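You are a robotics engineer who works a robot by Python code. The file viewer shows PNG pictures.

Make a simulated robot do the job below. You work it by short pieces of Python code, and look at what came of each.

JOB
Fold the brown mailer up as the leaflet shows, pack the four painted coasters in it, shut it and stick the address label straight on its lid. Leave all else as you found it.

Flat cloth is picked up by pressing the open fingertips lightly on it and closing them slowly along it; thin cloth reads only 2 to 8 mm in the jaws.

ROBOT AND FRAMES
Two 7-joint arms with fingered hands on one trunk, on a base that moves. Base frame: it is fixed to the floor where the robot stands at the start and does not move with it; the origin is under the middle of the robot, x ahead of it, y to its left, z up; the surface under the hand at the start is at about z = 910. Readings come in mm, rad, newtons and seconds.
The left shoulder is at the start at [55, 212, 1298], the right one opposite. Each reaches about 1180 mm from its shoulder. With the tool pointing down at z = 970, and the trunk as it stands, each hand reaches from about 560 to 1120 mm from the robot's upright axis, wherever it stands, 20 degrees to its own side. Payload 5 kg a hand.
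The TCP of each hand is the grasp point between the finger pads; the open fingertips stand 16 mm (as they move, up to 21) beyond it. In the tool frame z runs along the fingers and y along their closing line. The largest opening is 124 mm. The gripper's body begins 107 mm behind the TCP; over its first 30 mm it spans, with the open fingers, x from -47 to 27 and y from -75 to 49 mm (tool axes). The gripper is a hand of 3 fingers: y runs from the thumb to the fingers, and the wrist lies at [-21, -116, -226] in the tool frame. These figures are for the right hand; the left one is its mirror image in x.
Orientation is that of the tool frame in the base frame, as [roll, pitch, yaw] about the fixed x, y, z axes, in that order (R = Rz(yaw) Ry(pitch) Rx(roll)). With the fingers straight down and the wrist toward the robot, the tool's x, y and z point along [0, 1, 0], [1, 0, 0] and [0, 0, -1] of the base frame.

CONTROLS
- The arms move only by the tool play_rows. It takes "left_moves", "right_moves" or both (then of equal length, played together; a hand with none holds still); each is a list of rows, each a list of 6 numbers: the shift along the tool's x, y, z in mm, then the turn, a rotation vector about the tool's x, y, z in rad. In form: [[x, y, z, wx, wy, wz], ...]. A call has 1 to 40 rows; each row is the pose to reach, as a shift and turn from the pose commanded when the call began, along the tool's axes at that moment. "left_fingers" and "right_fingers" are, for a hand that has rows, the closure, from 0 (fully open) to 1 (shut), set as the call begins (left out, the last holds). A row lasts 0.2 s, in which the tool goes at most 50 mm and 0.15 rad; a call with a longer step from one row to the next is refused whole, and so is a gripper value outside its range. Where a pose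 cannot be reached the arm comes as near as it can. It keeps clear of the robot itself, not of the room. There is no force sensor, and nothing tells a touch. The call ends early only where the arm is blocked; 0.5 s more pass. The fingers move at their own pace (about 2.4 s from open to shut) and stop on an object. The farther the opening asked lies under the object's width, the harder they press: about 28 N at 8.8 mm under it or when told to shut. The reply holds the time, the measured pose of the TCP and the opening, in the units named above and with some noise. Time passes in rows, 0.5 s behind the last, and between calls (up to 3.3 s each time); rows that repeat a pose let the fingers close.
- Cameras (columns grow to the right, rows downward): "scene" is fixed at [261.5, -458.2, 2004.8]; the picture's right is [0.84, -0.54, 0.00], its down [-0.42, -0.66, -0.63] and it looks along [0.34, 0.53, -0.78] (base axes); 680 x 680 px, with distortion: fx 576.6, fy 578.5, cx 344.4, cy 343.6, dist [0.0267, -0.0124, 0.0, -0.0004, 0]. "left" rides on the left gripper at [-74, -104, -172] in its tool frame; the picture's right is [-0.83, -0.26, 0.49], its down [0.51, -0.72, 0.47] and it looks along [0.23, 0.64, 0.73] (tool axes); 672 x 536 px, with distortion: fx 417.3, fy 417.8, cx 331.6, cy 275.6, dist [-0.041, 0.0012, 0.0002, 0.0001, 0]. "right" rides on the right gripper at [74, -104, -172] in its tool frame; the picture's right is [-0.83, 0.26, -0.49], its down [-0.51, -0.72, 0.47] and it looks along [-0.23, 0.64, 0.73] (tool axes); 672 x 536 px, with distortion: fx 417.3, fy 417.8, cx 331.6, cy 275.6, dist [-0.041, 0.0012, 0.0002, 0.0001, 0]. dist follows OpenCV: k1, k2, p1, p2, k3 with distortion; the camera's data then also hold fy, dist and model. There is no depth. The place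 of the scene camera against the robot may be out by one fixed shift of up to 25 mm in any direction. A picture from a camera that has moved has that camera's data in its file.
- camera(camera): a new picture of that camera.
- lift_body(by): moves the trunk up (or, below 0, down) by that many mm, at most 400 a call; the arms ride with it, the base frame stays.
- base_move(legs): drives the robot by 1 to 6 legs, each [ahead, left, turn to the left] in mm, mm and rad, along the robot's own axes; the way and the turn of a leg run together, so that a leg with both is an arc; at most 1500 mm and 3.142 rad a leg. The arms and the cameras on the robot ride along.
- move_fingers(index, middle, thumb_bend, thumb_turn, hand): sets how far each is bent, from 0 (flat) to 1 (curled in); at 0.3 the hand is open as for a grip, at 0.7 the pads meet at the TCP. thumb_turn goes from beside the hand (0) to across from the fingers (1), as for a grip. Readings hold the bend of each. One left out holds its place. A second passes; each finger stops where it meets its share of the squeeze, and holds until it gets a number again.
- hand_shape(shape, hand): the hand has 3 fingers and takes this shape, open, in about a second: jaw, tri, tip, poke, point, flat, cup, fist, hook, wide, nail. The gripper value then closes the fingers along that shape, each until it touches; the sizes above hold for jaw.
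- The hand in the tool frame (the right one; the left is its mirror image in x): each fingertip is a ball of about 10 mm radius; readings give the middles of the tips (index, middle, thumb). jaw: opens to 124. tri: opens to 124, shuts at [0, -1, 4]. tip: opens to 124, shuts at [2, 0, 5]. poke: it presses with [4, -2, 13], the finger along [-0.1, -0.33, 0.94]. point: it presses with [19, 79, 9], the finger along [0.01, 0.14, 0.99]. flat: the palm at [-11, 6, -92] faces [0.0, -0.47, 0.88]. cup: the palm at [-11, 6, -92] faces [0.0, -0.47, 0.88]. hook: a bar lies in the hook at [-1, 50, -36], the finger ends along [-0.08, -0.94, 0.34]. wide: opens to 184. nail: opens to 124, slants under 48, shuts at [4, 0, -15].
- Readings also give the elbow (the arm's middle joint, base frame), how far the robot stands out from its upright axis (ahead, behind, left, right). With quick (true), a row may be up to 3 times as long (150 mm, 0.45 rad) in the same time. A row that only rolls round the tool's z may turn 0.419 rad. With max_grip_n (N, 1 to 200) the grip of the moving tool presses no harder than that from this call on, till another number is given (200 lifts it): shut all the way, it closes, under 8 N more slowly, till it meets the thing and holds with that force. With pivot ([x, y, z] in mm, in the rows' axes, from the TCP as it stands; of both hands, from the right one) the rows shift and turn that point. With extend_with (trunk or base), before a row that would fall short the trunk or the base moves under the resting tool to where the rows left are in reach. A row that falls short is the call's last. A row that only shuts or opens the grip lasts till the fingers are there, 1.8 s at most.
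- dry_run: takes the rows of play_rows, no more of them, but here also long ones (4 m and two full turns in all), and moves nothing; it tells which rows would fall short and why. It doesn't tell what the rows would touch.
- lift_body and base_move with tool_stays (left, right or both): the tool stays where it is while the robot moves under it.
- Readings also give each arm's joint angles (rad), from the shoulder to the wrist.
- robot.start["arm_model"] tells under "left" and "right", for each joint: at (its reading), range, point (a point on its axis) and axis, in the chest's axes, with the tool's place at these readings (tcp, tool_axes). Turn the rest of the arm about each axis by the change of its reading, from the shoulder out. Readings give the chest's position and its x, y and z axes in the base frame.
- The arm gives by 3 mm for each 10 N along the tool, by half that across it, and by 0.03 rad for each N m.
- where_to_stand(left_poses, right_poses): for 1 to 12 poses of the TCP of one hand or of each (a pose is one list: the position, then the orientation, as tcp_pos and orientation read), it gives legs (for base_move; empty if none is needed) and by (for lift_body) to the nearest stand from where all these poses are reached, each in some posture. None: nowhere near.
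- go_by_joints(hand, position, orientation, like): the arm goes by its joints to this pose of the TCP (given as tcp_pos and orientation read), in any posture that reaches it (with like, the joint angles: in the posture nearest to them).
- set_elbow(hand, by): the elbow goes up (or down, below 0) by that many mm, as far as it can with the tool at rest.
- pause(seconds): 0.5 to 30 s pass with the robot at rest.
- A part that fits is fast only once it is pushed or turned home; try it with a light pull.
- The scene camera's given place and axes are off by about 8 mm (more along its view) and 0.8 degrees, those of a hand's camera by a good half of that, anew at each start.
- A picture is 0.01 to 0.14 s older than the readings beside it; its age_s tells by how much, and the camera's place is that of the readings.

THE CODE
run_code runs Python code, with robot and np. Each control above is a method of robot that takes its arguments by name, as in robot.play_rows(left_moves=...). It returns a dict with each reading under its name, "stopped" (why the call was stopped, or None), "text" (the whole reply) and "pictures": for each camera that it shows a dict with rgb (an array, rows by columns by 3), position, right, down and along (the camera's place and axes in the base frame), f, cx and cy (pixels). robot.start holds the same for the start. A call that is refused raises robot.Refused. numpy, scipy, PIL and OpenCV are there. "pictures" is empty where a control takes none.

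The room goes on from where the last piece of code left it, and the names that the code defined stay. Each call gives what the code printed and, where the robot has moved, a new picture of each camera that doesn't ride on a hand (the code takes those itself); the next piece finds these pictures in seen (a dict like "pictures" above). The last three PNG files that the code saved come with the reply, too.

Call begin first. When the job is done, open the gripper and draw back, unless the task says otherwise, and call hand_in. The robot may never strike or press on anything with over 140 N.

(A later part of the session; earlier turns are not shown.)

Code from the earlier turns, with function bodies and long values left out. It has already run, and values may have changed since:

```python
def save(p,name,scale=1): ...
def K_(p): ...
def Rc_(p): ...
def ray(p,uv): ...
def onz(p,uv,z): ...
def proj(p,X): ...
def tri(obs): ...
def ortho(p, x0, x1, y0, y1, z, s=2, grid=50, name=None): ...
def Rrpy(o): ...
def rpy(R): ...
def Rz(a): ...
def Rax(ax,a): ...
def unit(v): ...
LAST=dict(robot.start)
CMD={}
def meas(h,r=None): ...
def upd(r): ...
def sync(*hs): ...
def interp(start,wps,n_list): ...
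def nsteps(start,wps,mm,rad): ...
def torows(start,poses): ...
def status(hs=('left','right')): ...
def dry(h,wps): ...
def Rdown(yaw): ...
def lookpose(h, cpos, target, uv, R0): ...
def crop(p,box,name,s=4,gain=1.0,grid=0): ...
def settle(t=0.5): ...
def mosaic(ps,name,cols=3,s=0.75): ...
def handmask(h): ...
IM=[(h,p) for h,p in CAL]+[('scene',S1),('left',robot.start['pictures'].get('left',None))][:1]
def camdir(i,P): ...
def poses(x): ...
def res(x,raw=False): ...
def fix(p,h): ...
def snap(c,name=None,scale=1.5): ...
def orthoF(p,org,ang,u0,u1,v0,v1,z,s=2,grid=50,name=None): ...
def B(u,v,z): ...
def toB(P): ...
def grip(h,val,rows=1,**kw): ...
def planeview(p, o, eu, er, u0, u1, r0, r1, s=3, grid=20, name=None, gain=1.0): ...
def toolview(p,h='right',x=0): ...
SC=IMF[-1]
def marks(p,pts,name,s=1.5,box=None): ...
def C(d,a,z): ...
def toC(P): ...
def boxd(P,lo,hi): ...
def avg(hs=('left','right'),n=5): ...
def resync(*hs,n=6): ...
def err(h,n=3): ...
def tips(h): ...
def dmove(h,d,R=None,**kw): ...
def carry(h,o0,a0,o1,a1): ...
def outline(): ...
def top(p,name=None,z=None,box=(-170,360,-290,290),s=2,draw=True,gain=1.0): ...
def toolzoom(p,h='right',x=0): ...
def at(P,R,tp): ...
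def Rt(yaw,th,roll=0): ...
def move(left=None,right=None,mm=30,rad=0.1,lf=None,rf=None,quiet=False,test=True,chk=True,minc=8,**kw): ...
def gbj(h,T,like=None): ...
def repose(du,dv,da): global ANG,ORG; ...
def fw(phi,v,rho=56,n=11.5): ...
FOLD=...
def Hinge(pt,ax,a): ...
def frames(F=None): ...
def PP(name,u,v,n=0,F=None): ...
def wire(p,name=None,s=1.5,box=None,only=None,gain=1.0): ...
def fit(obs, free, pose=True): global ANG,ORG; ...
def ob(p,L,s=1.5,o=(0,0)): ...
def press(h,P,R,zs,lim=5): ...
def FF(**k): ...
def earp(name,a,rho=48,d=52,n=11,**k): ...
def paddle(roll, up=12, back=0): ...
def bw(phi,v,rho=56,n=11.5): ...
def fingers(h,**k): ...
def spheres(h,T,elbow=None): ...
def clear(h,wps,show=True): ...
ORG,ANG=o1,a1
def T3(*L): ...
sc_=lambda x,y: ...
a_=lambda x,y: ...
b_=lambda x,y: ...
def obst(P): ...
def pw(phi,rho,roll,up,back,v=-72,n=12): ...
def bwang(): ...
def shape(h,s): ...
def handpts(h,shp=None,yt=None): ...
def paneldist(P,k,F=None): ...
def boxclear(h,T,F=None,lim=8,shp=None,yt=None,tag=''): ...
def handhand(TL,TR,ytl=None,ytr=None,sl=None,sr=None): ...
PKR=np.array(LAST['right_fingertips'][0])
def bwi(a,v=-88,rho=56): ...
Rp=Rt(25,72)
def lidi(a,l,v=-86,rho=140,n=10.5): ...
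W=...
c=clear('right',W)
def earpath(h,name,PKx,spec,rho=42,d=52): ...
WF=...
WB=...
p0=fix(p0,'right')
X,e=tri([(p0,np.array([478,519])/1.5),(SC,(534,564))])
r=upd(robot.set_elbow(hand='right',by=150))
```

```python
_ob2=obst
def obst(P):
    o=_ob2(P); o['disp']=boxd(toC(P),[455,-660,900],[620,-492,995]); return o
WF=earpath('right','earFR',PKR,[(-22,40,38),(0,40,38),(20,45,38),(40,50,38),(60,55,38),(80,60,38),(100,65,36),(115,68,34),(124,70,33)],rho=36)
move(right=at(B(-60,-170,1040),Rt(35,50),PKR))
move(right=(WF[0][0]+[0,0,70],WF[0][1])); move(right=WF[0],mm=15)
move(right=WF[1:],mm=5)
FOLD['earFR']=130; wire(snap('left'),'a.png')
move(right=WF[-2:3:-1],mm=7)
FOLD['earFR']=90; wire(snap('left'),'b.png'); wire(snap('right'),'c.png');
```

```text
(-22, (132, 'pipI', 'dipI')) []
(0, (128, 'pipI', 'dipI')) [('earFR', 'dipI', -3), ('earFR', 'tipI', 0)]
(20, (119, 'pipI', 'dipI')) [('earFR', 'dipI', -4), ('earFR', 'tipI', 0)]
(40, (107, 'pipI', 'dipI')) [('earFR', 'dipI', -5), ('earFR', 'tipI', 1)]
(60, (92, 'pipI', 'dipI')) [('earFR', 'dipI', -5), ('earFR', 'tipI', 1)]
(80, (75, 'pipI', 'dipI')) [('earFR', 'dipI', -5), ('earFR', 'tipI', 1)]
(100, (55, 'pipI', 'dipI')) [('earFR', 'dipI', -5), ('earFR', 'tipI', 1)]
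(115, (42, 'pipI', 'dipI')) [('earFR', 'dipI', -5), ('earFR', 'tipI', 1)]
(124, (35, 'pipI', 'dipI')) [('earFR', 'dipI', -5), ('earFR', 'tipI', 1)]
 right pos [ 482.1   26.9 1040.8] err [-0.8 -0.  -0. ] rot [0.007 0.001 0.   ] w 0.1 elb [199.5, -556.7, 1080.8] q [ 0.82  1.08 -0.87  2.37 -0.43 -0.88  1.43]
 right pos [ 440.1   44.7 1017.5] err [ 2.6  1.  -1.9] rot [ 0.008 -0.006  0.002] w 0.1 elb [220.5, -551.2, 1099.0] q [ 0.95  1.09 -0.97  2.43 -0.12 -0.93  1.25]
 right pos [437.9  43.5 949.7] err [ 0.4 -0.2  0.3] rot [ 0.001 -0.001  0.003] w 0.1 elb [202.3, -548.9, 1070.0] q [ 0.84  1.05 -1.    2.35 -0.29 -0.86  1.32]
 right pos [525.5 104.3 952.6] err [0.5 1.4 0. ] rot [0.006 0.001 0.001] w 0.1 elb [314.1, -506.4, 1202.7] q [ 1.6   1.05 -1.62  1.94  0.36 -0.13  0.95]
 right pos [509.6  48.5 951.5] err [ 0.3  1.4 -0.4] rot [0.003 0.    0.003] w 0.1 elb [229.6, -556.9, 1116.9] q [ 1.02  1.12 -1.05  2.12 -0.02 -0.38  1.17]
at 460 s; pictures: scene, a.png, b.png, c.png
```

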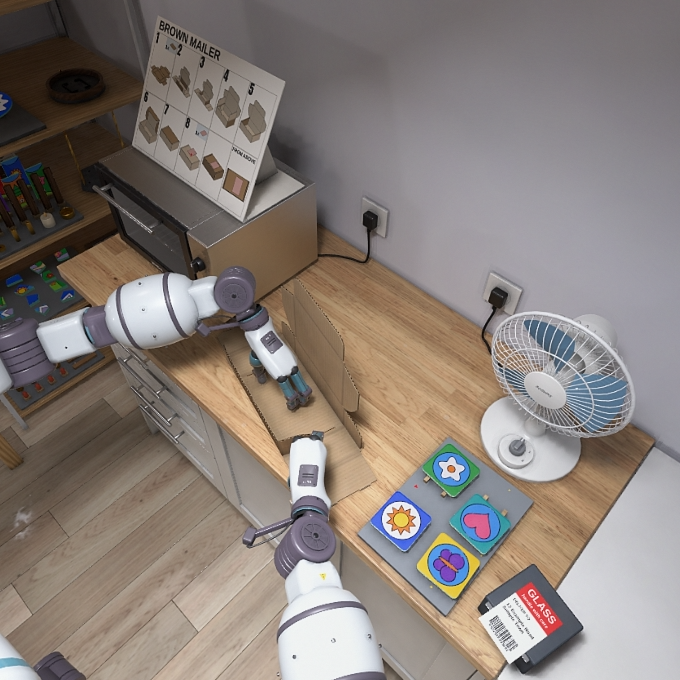

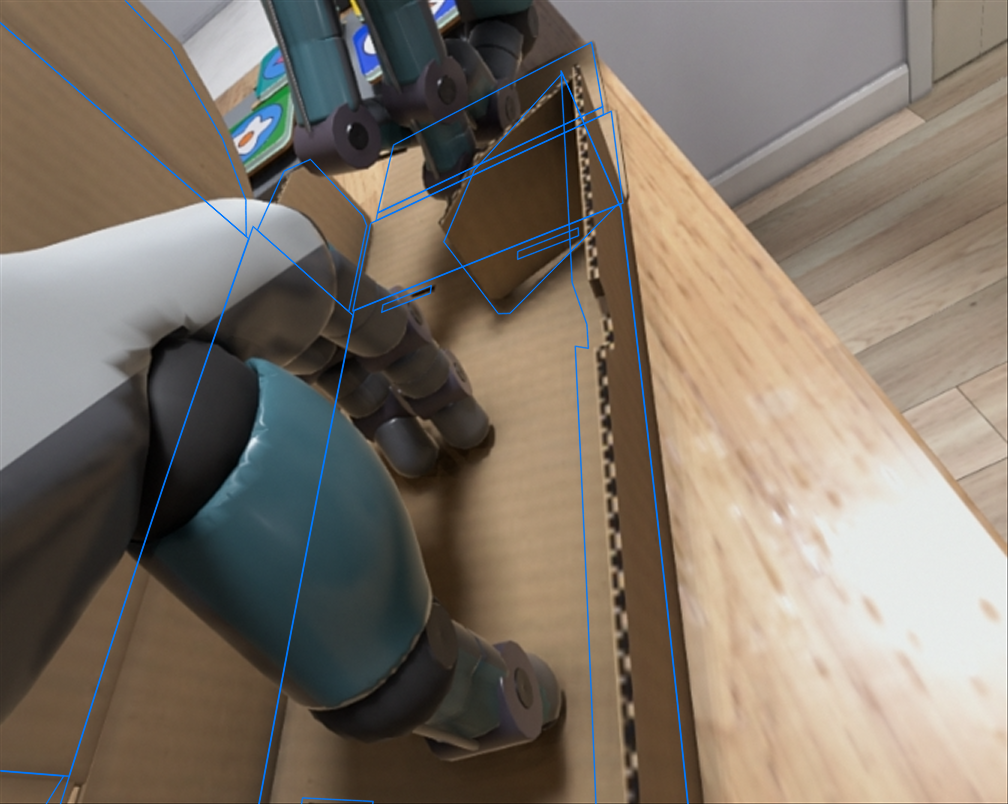

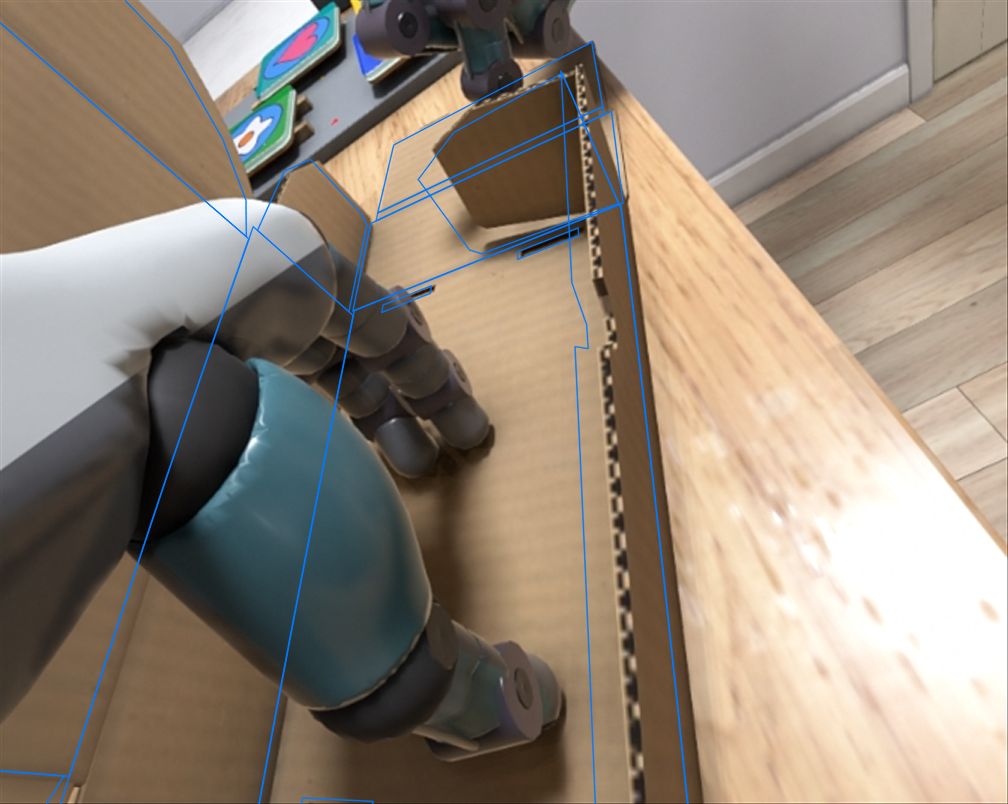

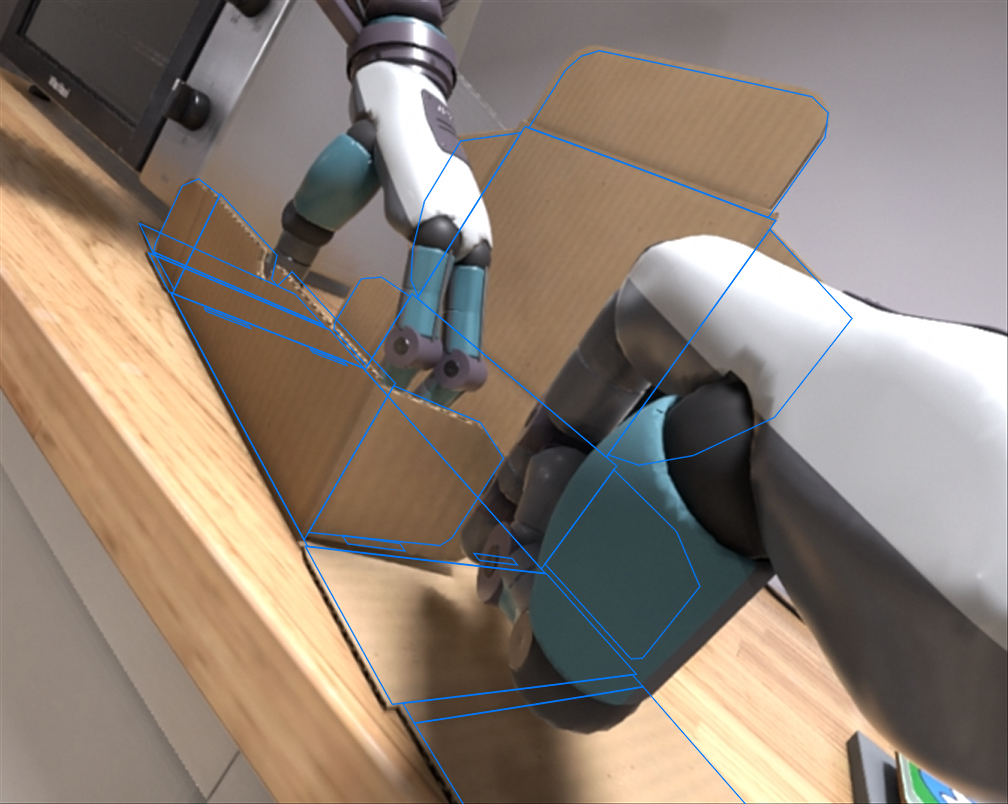

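```python
FOLD['front']=85
spec=[(-22,95,42,40),(0,95,42,40),(20,92,42,38),(40,88,42,34),(60,84,41,30),(80,80,40,25),(100,76,39,20),(115,74,38,18),(126,72,38,18)]
WB=[earpath('right','earBR',PKR,[s[:3]],rho=s[3],d=55)[0] for s in spec]
move(right=at(B(-10,-215,990),Rt(70,35),PKR),mm=15)
move(right=at(B(60,-220,990),Rt(90,38),PKR),mm=15)
T=at(B(106,-205,960),Rt(95,42),PKR); clear('right',[T]+WB)
```

```text
(-22, (130, 'pipM', 'dipI')) []
(0, (129, 'pipM', 'dipI')) [('earBR', 'dipI', -3), ('earBR', 'tipI', 1)]
(20, (124, 'pipM', 'dipI')) [('earBR', 'dipI', -4), ('earBR', 'tipI', 1)]
(40, (112, 'pipI', 'dipI')) [('earBR', 'dipI', -4), ('earBR', 'tipI', 1)]
(60, (95, 'pipI', 'dipI')) [('earBR', 'dipI', -4), ('earBR', 'tipI', 1)]
(80, (76, 'pipI', 'dipI')) [('earBR', 'dipI', -4), ('earBR', 'tipI', 1)]
(100, (57, 'pipI', 'dipI')) [('earBR', 'dipI', -4), ('earBR', 'tipI', 1)]
(115, (43, 'pipI', 'dipI')) [('earFR', 'tip_', -3), ('earFR', 'ttip', 1), ('earBR', 'dipI', -4), ('earBR', 'pipM', -4)]
(126, (35, 'pipI', 'dipI')) [('earFR', 'tip_', -3), ('earFR', 'tmid', 5), ('earBR', 'pipM', -5), ('earBR', 'dipI', -4)]
 right pos [535.4 -19.  991.4] err [ 0.8  0.  -0.3] rot [ 0.004 -0.     0.006] w 0.1 elb [251.3, -580.6, 1271.8] q [ 1.87  1.28 -1.9   1.98  0.35  0.1   1.  ]
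 right pos [608.4 -24.3 991.5] err [ 2.6  1.4 -0.1] rot [ 0.004 -0.003  0.001] w 0.1 elb [315.7, -516.5, 1283.2] q [ 1.95  1.08 -2.02  1.53  0.14  0.71  1.19]
clear right {'oven': (360, 13), 'leaf': (420, 5), 'fan': (100, 0), 'counter': (49, 6), 'mat': (25, 0), 'wall': (356, 0), 'disp': (32, 0), 'other': 56} (56, 13, 13)
at 464 s; pictures: scene
```

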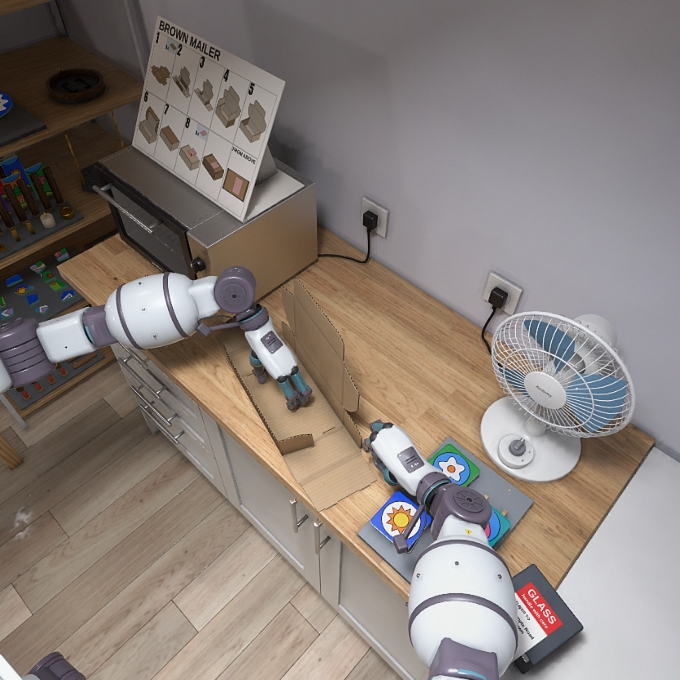

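```python
spec=[(-22,95,42,40),(0,95,42,40),(20,93,42,38),(40,91,43,35),(60,89,44,32),(80,87,45,28),(100,86,46,25),(115,85,46,23),(126,85,46,23)]
WB=[earpath('right','earBR',PKR,[s[:3]],rho=s[3],d=55)[0] for s in spec]
clear('right',[T]+WB)
move(right=[T,WB[0]],mm=10)
move(right=WB[1:5],mm=5,minc=0); move(right=WB[5:],mm=5,minc=0)
FOLD['earBR']=128; wire(snap('left'),'a.png')
move(right=WB[-2:3:-1],mm=7,minc=0)
move(right=at(B(20,-230,1040),Rt(75,25),PKR),mm=15,minc=0)
FOLD['earBR']=90; wire(snap('left'),'b.png'); wire(snap('right'),'c.png');
```

```text
(-22, (130, 'pipM', 'dipI')) []
(0, (129, 'pipM', 'dipI')) [('earBR', 'dipI', -3), ('earBR', 'tipI', 1)]
(20, (124, 'pipM', 'dipI')) [('earBR', 'dipI', -4), ('earBR', 'tipI', 1)]
(40, (112, 'pipI', 'dipI')) [('earBR', 'dipI', -4), ('earBR', 'tipI', 1)]
(60, (96, 'pipI', 'dipI')) [('earBR', 'dipI', -3), ('earBR', 'tipI', 1)]
(80, (78, 'pipI', 'dipI')) [('earBR', 'dipI', -2), ('earBR', 'tipI', 1)]
(100, (59, 'pipI', 'dipI')) [('earBR', 'dipI', -1), ('earBR', 'tipI', 0)]
(115, (45, 'pipI', 'dipI')) [('earFR', 'tip_', 5), ('earFR', 'ttip', 5), ('earBR', 'dipI', -1), ('earBR', 'tipI', 0)]
(126, (36, 'pipI', 'dipI')) [('earFR', 'tip_', 2), ('earBR', 'dipI', 0), ('earBR', 'pipM', 0)]
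clear right {'oven': (360, 13), 'leaf': (433, 5), 'fan': (100, 0), 'counter': (32, 0), 'mat': (-2, 0), 'wall': (356, 0), 'disp': (32, 0), 'other': 57} (57, 13, 13)
 right pos [658.6  36.9 953.3] err [ 2.9  2.5 -0.7] rot [-0.    -0.001  0.005] w 0.1 elb [369.5, -428.0, 1240.9] q [ 1.82  0.86 -1.95  1.22  0.22  0.9   1.12]
 right pos [585.4  41.4 950.7] err [ 3.5 -3.   4.1] rot [ 0.004 -0.    -0.006] w 0.1 elb [329.0, -490.4, 1232.9] q [ 1.75  1.01 -1.88  1.55  0.31  0.64  0.98]
CLEARANCE right {'oven': (360, 13), 'leaf': (433, 5), 'fan': (214, 0), 'counter': (32, 0), 'mat': (-2, 0), 'wall': (446, 5), 'disp': (70, 9), 'other': 59}
Traceback (most recent call last):
  File "code71", line 6, in <module>
    move(right=WB[1:5],mm=5,minc=0); move(right=WB[5:],mm=5,minc=0)
                                     ~~~~^^^^^^^^^^^^^^^^^^^^^^^^^^
  File "code27", line 8, in move
    if bad: print('CLEARANCE',h,c); raise RuntimeError('clearance')
                                    ^^^^^^^^^^^^^^^^^^^^^^^^^^^^^^^
RuntimeError: clearance
at 471 s; pictures: scene
```

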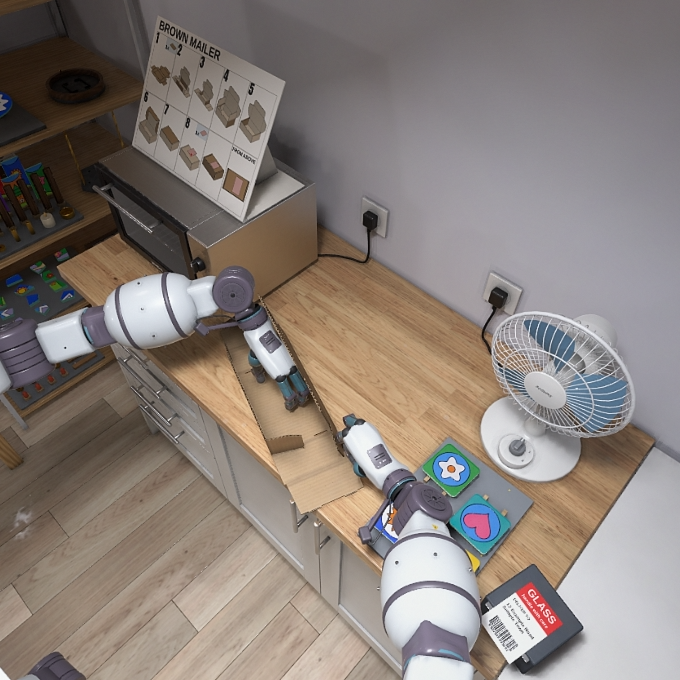

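```python
status(); print(toB(tips('right')),LAST['right_fingertips'])
snap('left','a'); snap('right','b'); wire(snap('scene'),'c.png',s=5,box=(220,330,440,530));
```

```text
left pos [535.8 232.4 928.5] err [-0.5 -2.1  5.5] rot [-0.011 -0.007 -0.008] w 78.2 elb [102.1, 479.3, 1087.8] q [ 1.41  0.44 -0.98  1.35  1.53 -1.35 -0.92]
right pos [585.4  41.4 950.7] err [ 3.5 -3.   4.1] rot [ 0.004 -0.    -0.006] w 0.1 elb [329.0, -490.4, 1232.9] q [ 1.75  1.01 -1.88  1.55  0.31  0.64  0.98]
[[  36.788 -153.937  947.757]
 [  53.405 -199.874  989.543]
 [  32.821 -194.731  983.468]] [[5.0, 0.2, 4.3], [-12.7, -3.3, -57.4], [8.0, -4.2, -49.8]]
at 471 s; pictures: a.png, b.png, c.png
```

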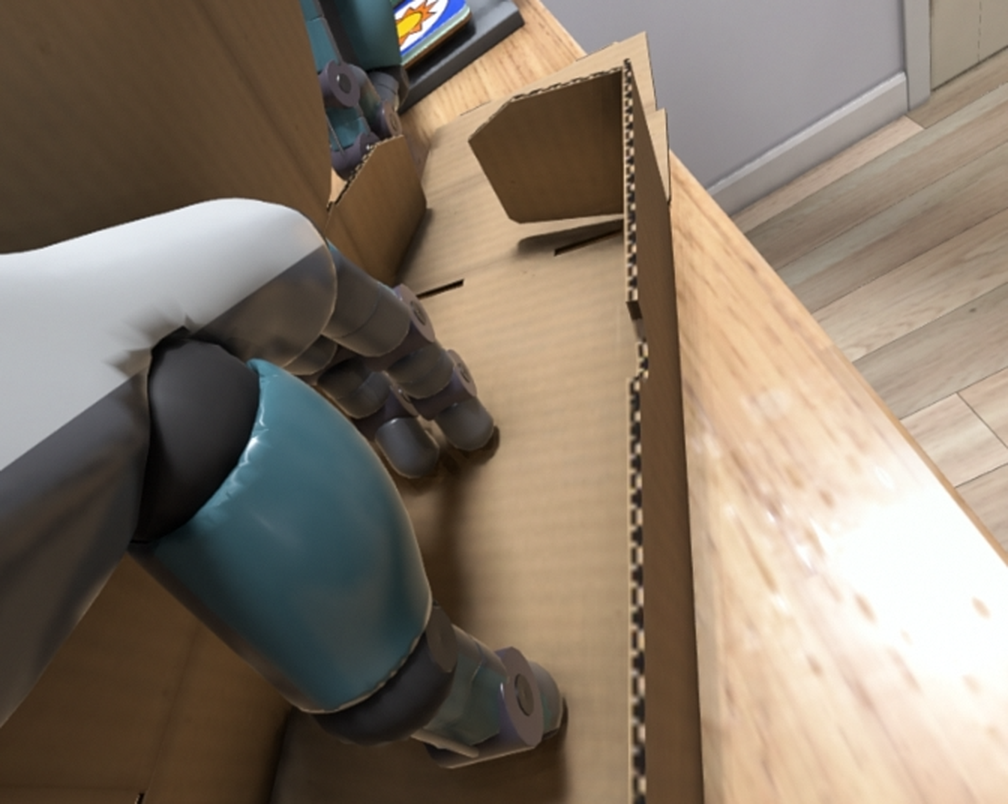

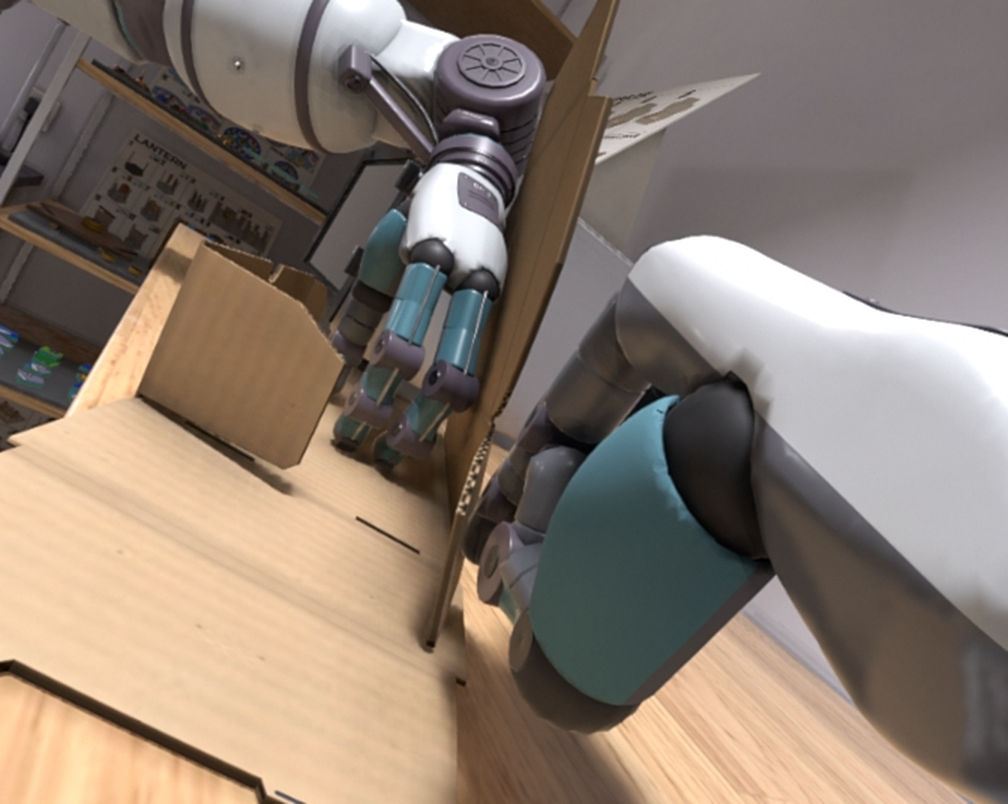

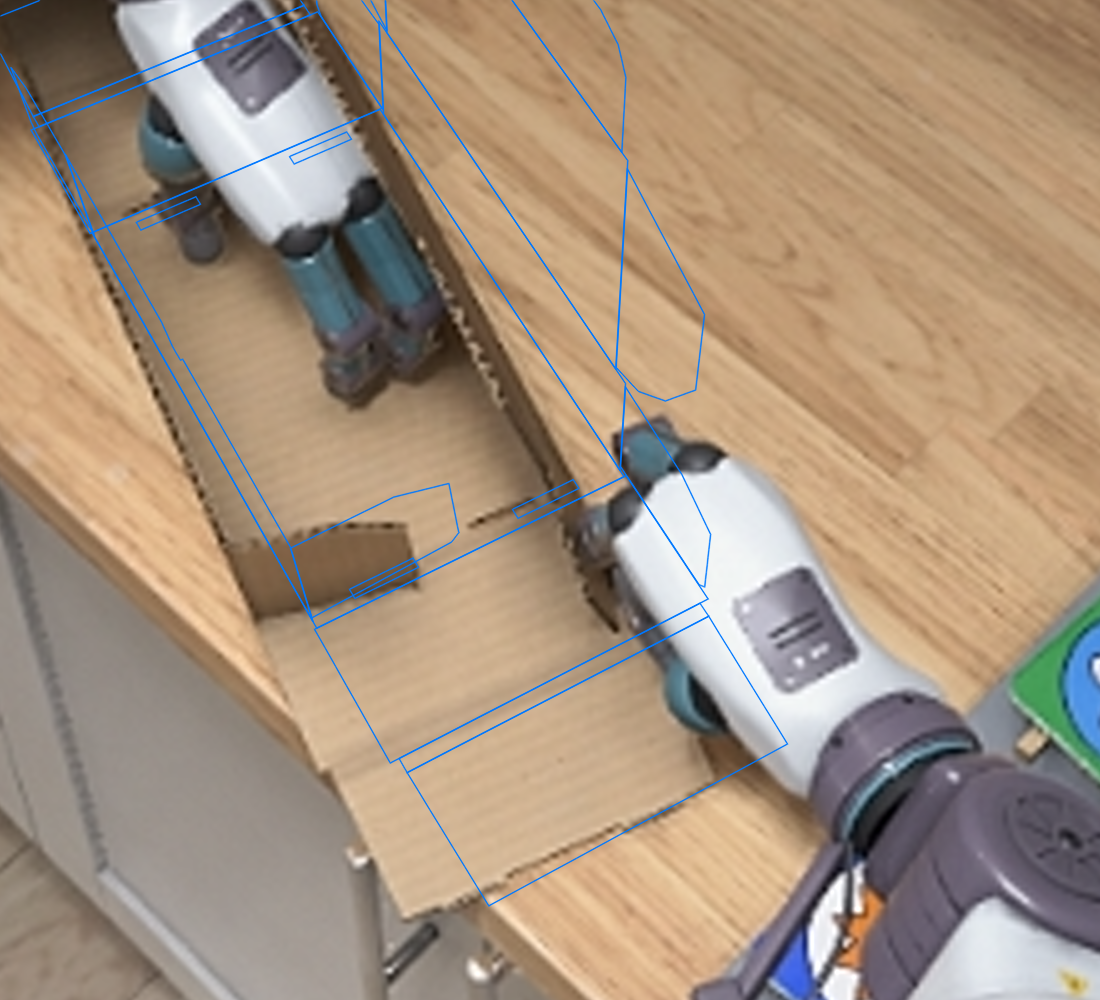

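```python
move(right=[WB[3],WB[2],WB[1]],mm=6,minc=0,quiet=True)
move(right=[at(B(88,-215,975),Rt(95,40),PKR),at(B(20,-250,1040),Rt(75,25),PKR)],mm=15,minc=0)
pr=snap('right'); ps=snap('scene'); FOLD['earBR']=10
wire(pr,'a.png'); wire(ps,'c.png',s=3.5,box=(160,240,460,540));
```

```text
right pos [ 564.2  -54.2 1043.1] err [0.7 0.5 0.8] rot [ 0.003 -0.002  0.003] w 0.1 elb [263.5, -562.7, 1360.8] q [ 2.42  1.2  -2.37  1.89 -0.35  0.3   1.84]
at 476 s; pictures: scene, a.png, c.png
```

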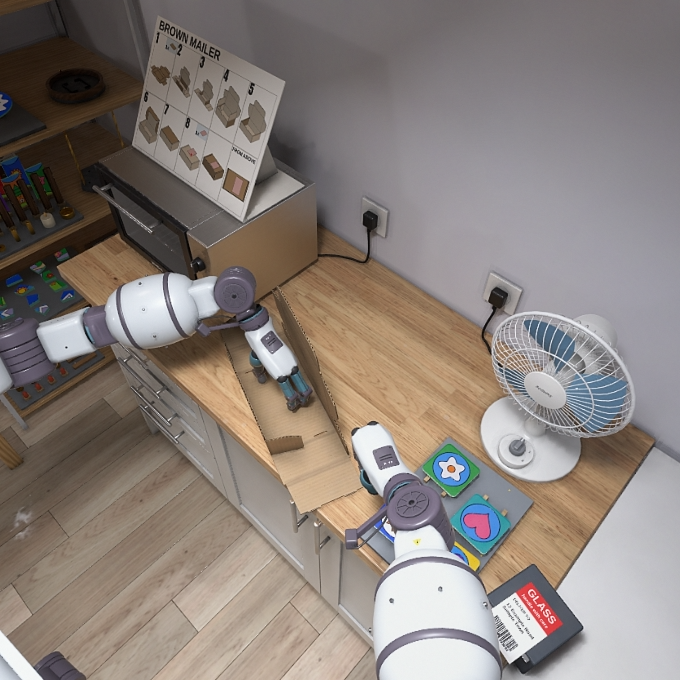

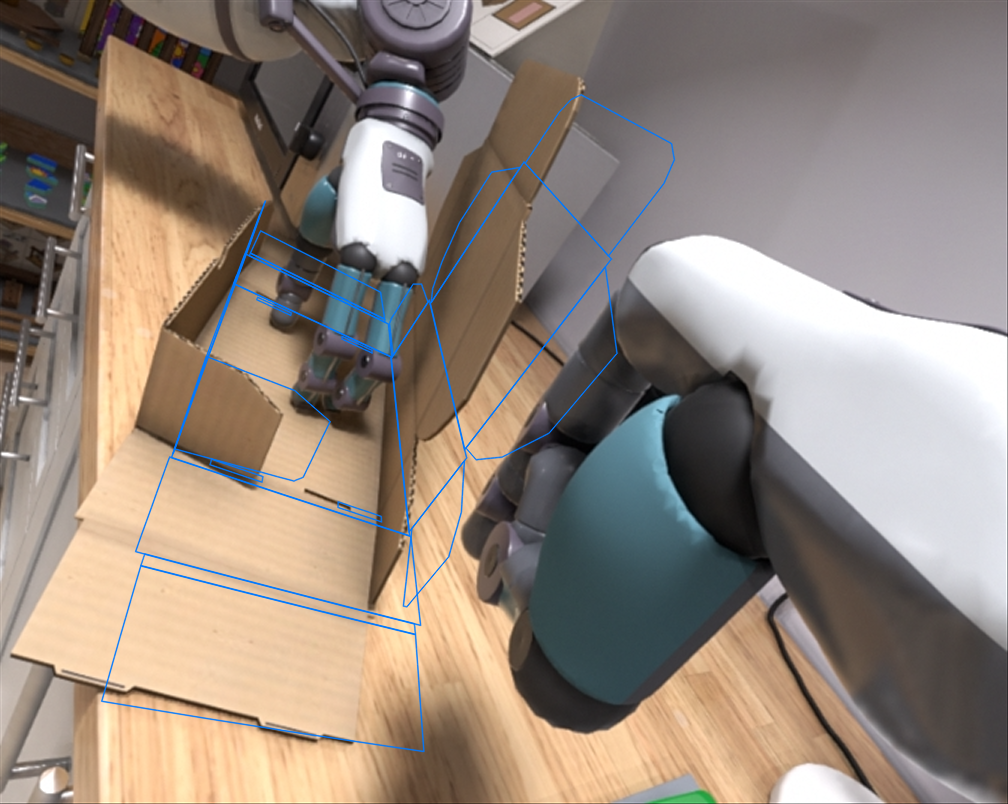

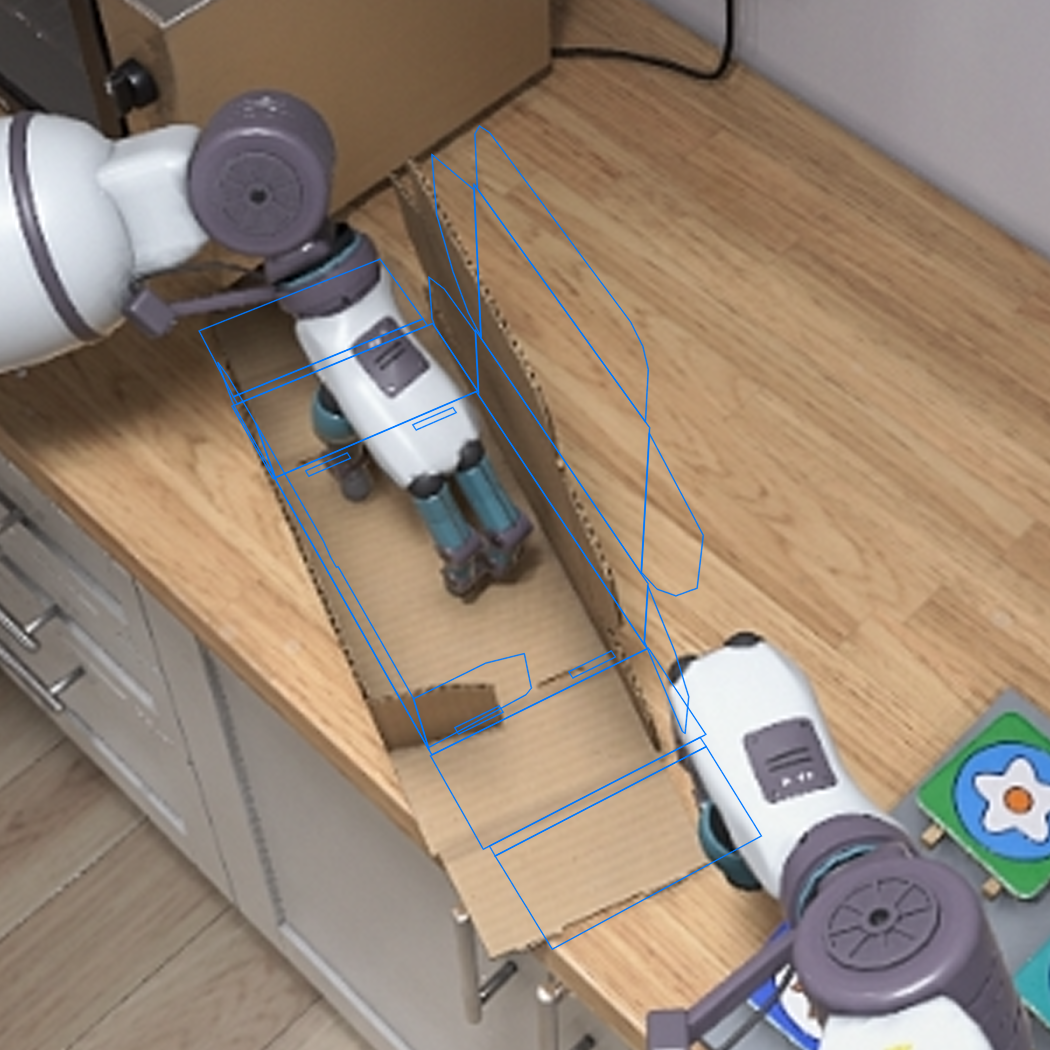

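```python
fit(ob(pr,[((305,490),'base',24,-106),((349,510),'base',54,-106),((12,656),'inR',-69,-256),((355,741),'inR',69,-256),((78,517),'sideR',-75,-184),((417,436),'lid',144,-104),((531,204),'lid',285,-104),((520,301),'dustR',258,-163),((402,546),'earBR',125,-182),((165,327),'front',-141,-112),((282,410),'earFR',-125,-182),((262,203),'earFL',-125,182)])
 +ob(ps,[((538,686),'base',24,-106),((494,686),'earFR',-125,-182),((372,702),'front',-141,-112),((222,368),'earFL',-125,182)],3.5,(160,240)),['back','lid','front','earFR','earBR','earFL'])
wire(pr,'a.png'); wire(ps,'c.png',s=3.5,box=(160,240,460,540)); print(toB(tips('left')))
```

```text
ORG [539.023 204.222   0.   ] C [572.765  64.756   0.   ] ANG -7.47 {'back': np.float64(99.4), 'lid': np.float64(-1.2), 'front': np.float64(83.3), 'earFR': np.float64(77.1), 'earBR': np.float64(2.2), 'earFL': np.float64(-2.8)} res [ 0.6 -0.8  1.1 -2.2 -1.2  0.6  1.1  2.5 -0.2 -0.4  1.  -3.4 -2.4  3.3  0.4  1.3 -0.2  0.6 -0.7 -1.6  1.3  1.4  1.1 -1.  -0.4 -0.6 -0.5 -0.3 -1.3 -0.4 -3.3
 -4.4]
[[  5.982 -21.447 921.669]
 [ 29.43  -11.67  923.125]
 [-25.913  73.907 923.472]]
at 476 s; pictures: a.png, c.png
```

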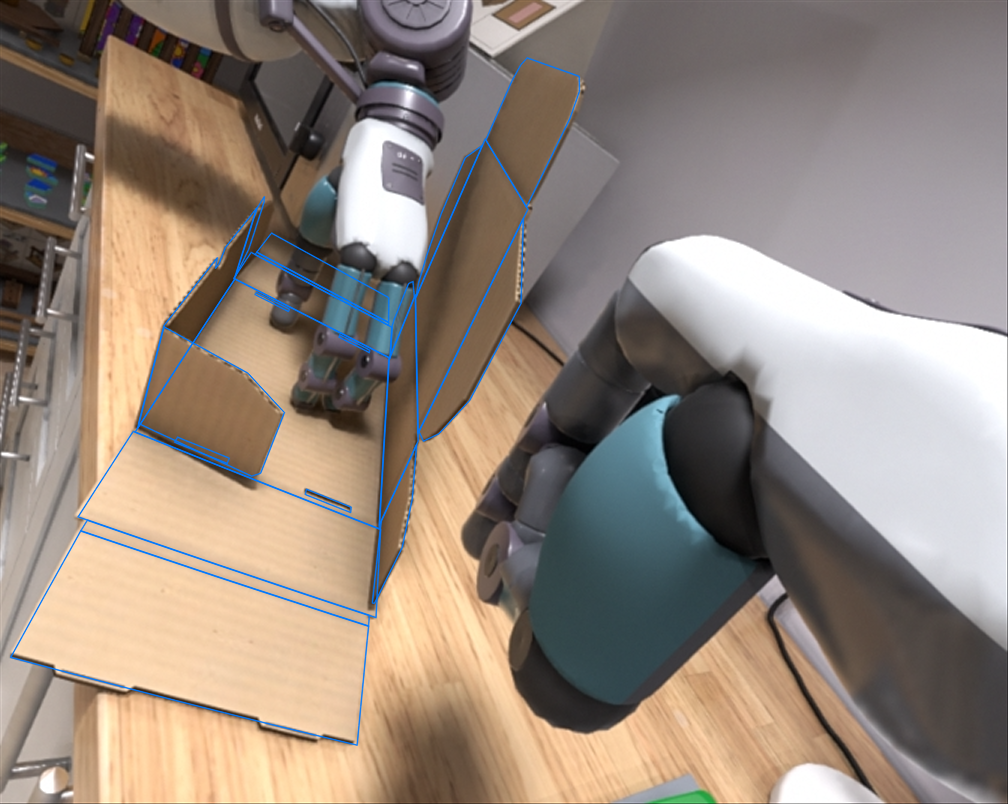

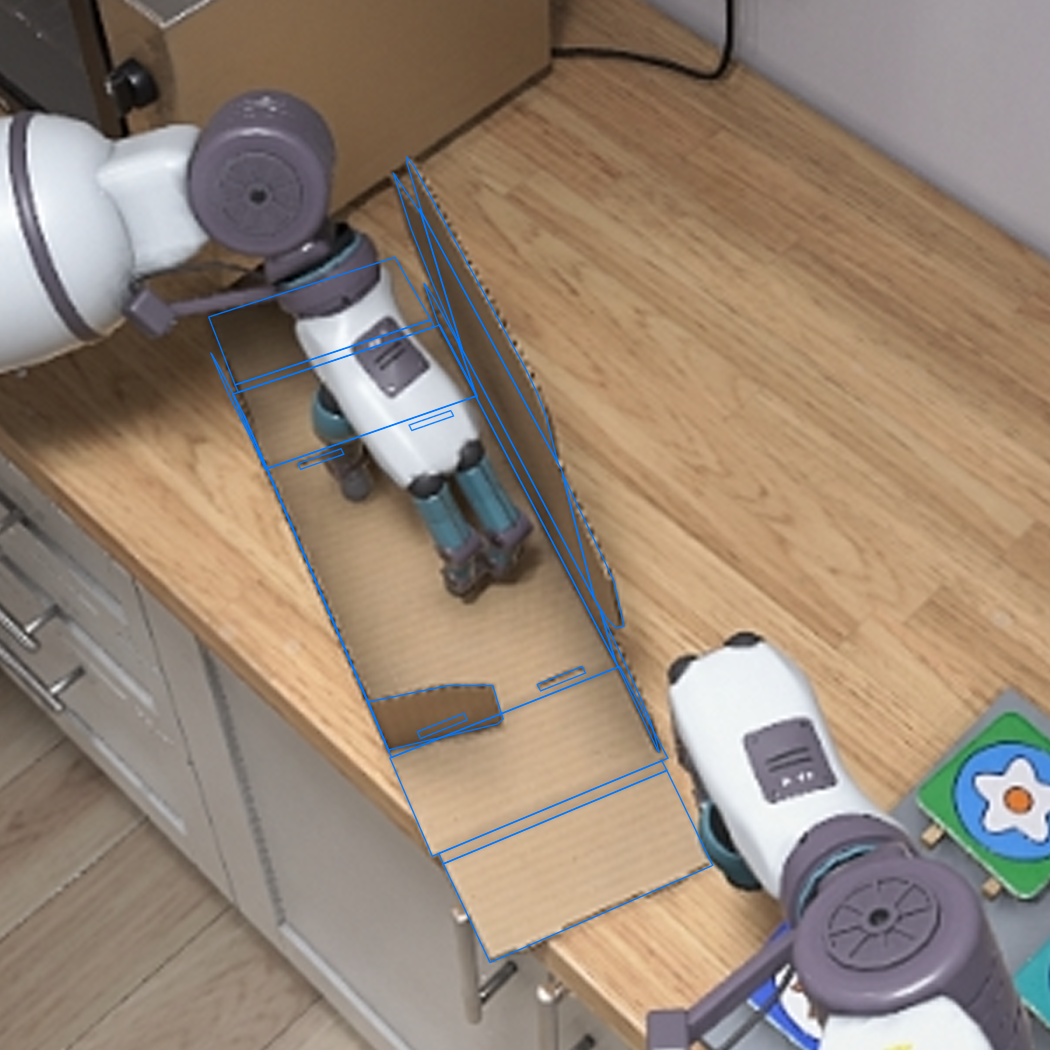

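```python
tl=tips('left'); ax=unit((tl[1]-tl[2])*[1,1,0]); print(toB(ORG+ax))
def rotabout(T,P,Q): return (P+Q@(T[0]-P),Q@T[1])
for a in [-6,-9,-12,-15]:
    T=rotabout(CMD['left'],tl[1]-[0,0,5],Rax(ax,a)); print(toB(T[0]+T[1]@[21,-116,-226]).round()); boxclear('left',(T[0]+[0,0,5],T[1]),FF(back=87,lid=0),tag=a,lim=12)
```

```text
[ 0.543 -0.84   0.   ]
[ -16.  157. 1145.]
-6 [('base', 'tipM', 0), ('base', 'tipT', 2)]
[  -6.  163. 1142.]
-9 [('base', 'tipM', 0), ('base', 'tipT', 2)]
[   4.  170. 1138.]
-12 [('base', 'tipM', 0), ('base', 'tipT', 2)]
[  13.  176. 1133.]
-15 [('base', 'tipM', 0), ('base', 'tipT', 2), ('lid', 'mcpM', 9)]
at 476 s; pictures: none, as the robot has not moved
```

```python
H0=CMD['left']
T=rotabout(H0,tl[1]-[0,0,5],Rax(ax,-21)); boxclear('left',(T[0]+[0,0,5],T[1]),FF(back=87,lid=0),lim=12)
W=[rotabout(H0,tl[1]-[0,0,5],Rax(ax,-a)) for a in (7,14,21)]
move(left=W,mm=3,rad=0.03)
print(toB(tips('left')))
FOLD.update(back=88,lid=0)
wire(snap('right'),'a.png'); wire(snap('scene'),'c.png',s=3.5,box=(160,240,460,540));
```

```text
[('base', 'tipM', 0), ('base', 'tipT', 2), ('back', 'proxM', 9), ('back', 'pipM', 11), ('lid', 'mcpM', 0), ('lid', 'proxM', 7), ('dustL', 'wrist', -1)]
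CLEARANCE left {'oven': (-3, 9), 'leaf': (51, 0), 'fan': (351, 5), 'counter': (78, 6), 'mat': (284, 5), 'wall': (300, 0), 'disp': (524, 13), 'other': 217}
Traceback (most recent call last):
  File "code76", line 5, in <module>
    move(left=W,mm=3,rad=0.03)
    ~~~~^^^^^^^^^^^^^^^^^^^^^^
  File "code27", line 8, in move
    if bad: print('CLEARANCE',h,c); raise RuntimeError('clearance')
                                    ^^^^^^^^^^^^^^^^^^^^^^^^^^^^^^^
RuntimeError: clearance
at 476 s; pictures: none, as the robot has not moved
```

```python
FOLD.update(back=99.4,lid=-1)
pu=toB(CMD['left'][0]); print(pu)
W=[(B(pu[0]-8,pu[1],960),CMD['left'][1]),(B(-25,25,1000),Rt(-60,0)),(B(-38,15,1005),Rt(-30,0)),(B(-40,10,1005),Rt(0,3))]
for T in W: boxclear('left',T,yt=45)
W2=[(B(-30,10,970),Rt(0,1)),(B(-22,10,933),Rt(0,0))]
for T in W2: boxclear('left',T,yt=29)
boxclear('left',(B(-9,10,928),Rt(0,0)),FF(back=88,lid=0),yt=54)
```

```text
[ -6.607  29.639 923.   ]
 []
 []
 []
 []
 [('front', 'tip_', 4)]
 [('base', 'tipM', 5), ('base', 'tipI', 5), ('front', 'tmcp', 4), ('front', 'tmid', 5)]
 [('base', 'tipM', 0), ('base', 'tipI', 0), ('front', 'tip_', 2), ('front', 'tipT', 2), ('back', 'pipI', 3), ('back', 'pipM', 3)]
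at 476 s; pictures: none, as the robot has not moved
```

```python
move(left=W[:1],mm=8,lf=0.45,quiet=True); move(left=W[1:],mm=10,rad=0.08,quiet=True); grip('left',0.7,rows=3)
move(left=W2,mm=8)
for c,u in [(0.6,-21),(0.5,-18),(0.42,-14),(0.35,-10),(0.29,-8)]:
    move(left=(B(u,10,932),Rt(0,0)),mm=2,lf=c,quiet=True,test=False)
press('left',B(-8,10,0),Rt(0,0),[927,923],lim=7)
print(toB(tips('left')))
FOLD.update(back=89,lid=0,front=86)
pr=snap('right'); ps=snap('scene'); wire(pr,'a.png'); wire(ps,'c.png',s=3.5,box=(160,240,460,540));
```

```text
grip 0.7 [[-8.0, 27.5, 5.1], [16.3, 27.7, 4.6], [0.1, -29.5, 3.7]] [0.58, 0.58, 0.59, 1.0] 34.5 None
 left pos [517.9 215.8 932.2] err [-0.6 -1.2 -0.8] rot [-0.001 -0.005 -0.004] w 34.5 elb [52.6, 497.8, 1054.4] q [ 1.3   0.52 -1.02  1.79  0.72 -1.29  0.56]
927 [ 0.2 -1.5  1.3] [-0.001 -0.011 -0.002] [[-9.2, 53.1, 5.5], [16.7, 53.2, 5.4], [0.1, -55.8, 2.6]]
923 [ 0.7 -3.2  5.1] [-0.    -0.006 -0.004] [[-9.0, 51.1, 5.1], [15.8, 52.1, 4.4], [0.2, -53.2, 4.8]]
[[ 45.922  -1.91  923.291]
 [ 44.704  22.194 923.605]
 [-59.847   7.359 922.896]]
at 493 s; pictures: scene, a.png, c.png
```

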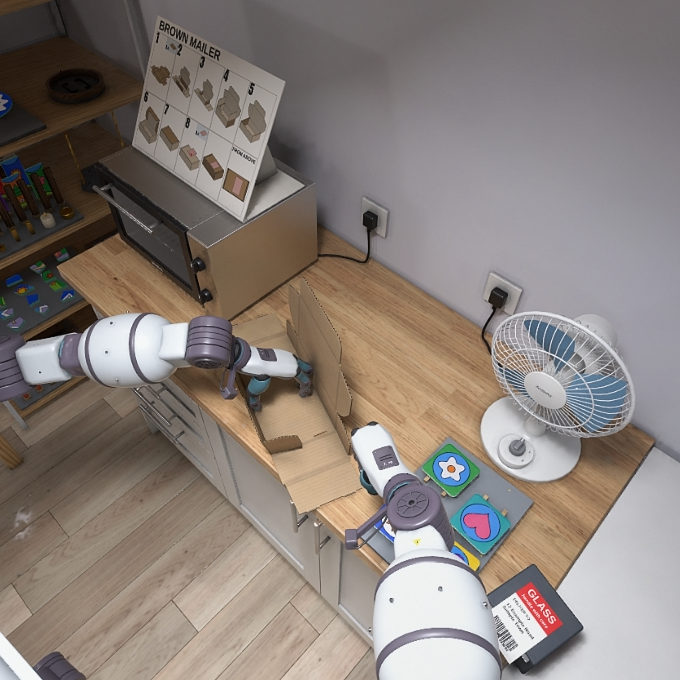

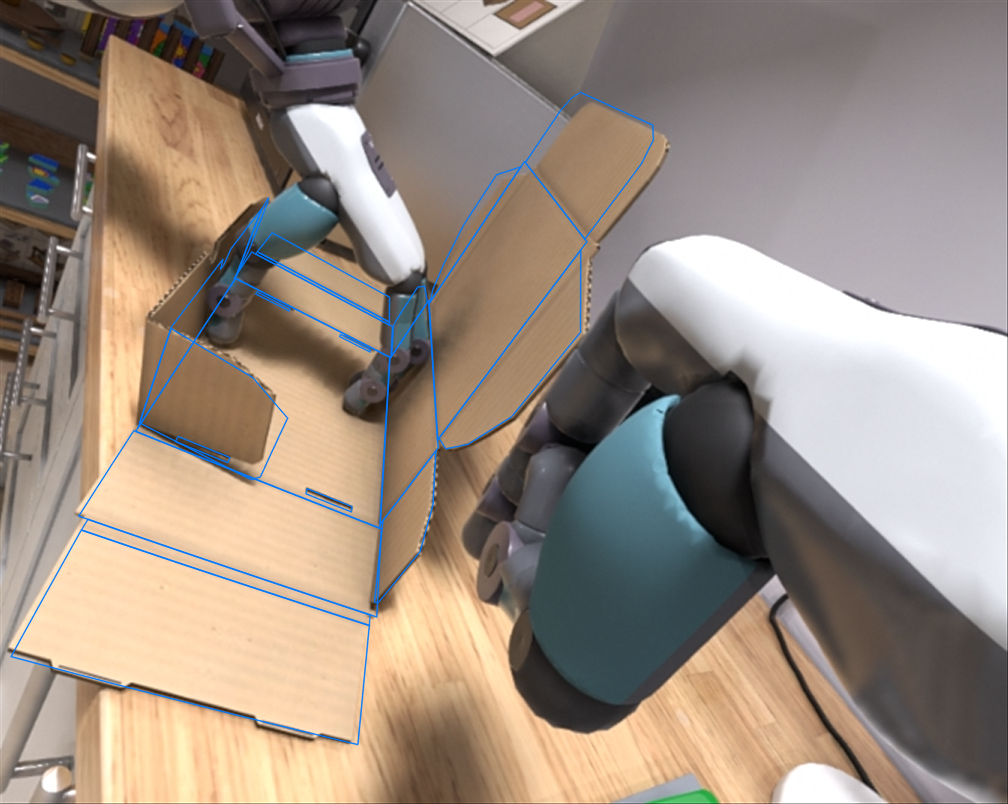

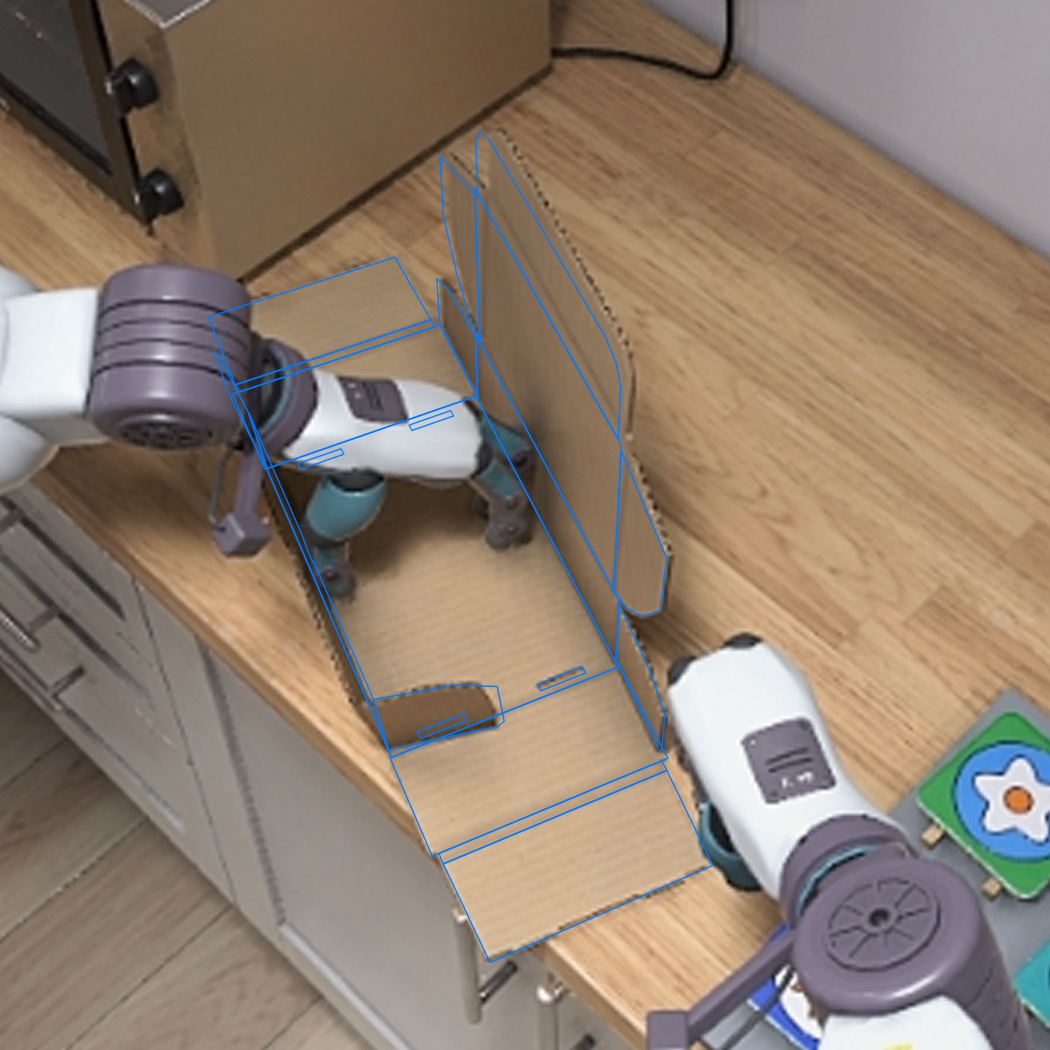

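```python
FOLD.update(front=78,earBR=2,lid=-2)
spec=[(-22,95,41,38),(0,95,41,36),(20,93,41,34),(40,91,42,32),(60,89,43,30),(80,87,44,28),(100,86,44,26),(115,85,44,25),(128,85,44,25),(137,85,44,25)]
WB=[earpath('right','earBR',PKR,[s[:3]],rho=s[3],d=55)[0] for s in spec]
W0=[at(B(70,-225,990),Rt(90,38),PKR),at(B(106,-205,960),Rt(95,41),PKR),WB[0]]
clear('right',W0+WB)
move(right=W0,mm=12,minc=0)
move(right=WB[1:4],mm=4,minc=0)
FOLD['earBR']=42; wire(snap('left'),'a.png'); wire(snap('right'),'b.png');
```

```text
(-22, (138, 'pipI', 'dipI')) []
(0, (142, 'pipI', 'dipI')) [('earBR', 'dipI', -3), ('earBR', 'tipI', 1)]
(20, (142, 'pipI', 'dipI')) [('earBR', 'dipI', -4), ('earBR', 'tipI', 1)]
(40, (137, 'pipI', 'dipI')) [('earBR', 'dipI', -4), ('earBR', 'tipI', 0)]
(60, (128, 'pipI', 'dipI')) [('earBR', 'dipI', -4), ('earBR', 'tipI', 0)]
(80, (114, 'mcpI', 'pipM')) [('earBR', 'dipI', -3), ('earBR', 'tipI', 0)]
(100, (96, 'proxI', 'pipM')) [('earBR', 'dipI', -2), ('earBR', 'tipI', -1)]
(115, (81, 'proxI', 'pipM')) [('earFR', 'tip_', 5), ('earBR', 'dipI', -1), ('earBR', 'tipI', -1)]
(128, (69, 'proxI', 'pipM')) [('earBR', 'tipI', -1), ('earBR', 'dipI', -1)]
(137, (61, 'proxI', 'pipM')) [('earBR', 'tipI', -1), ('earBR', 'dipI', 0)]
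clear right {'oven': (345, 13), 'leaf': (419, 5), 'fan': (144, 0), 'counter': (43, 0), 'mat': (9, 0), 'wall': (402, 0), 'disp': (41, 0), 'other': 59} (59, 13, 13)
 right pos [632.5  31.6 951.1] err [ 2.8  1.8 -0.7] rot [0.006 0.002 0.003] w 0.1 elb [340.7, -470.0, 1223.6] q [ 1.74  0.96 -1.81  1.4   0.13  0.72  1.16]
 right pos [572.3  33.3 947.8] err [1.1 0.6 1. ] rot [-0.001  0.001  0.007] w 0.1 elb [307.4, -513.5, 1218.9] q [ 1.68  1.07 -1.75  1.64  0.17  0.53  1.08]
at 501 s; pictures: scene, a.png, b.png
```

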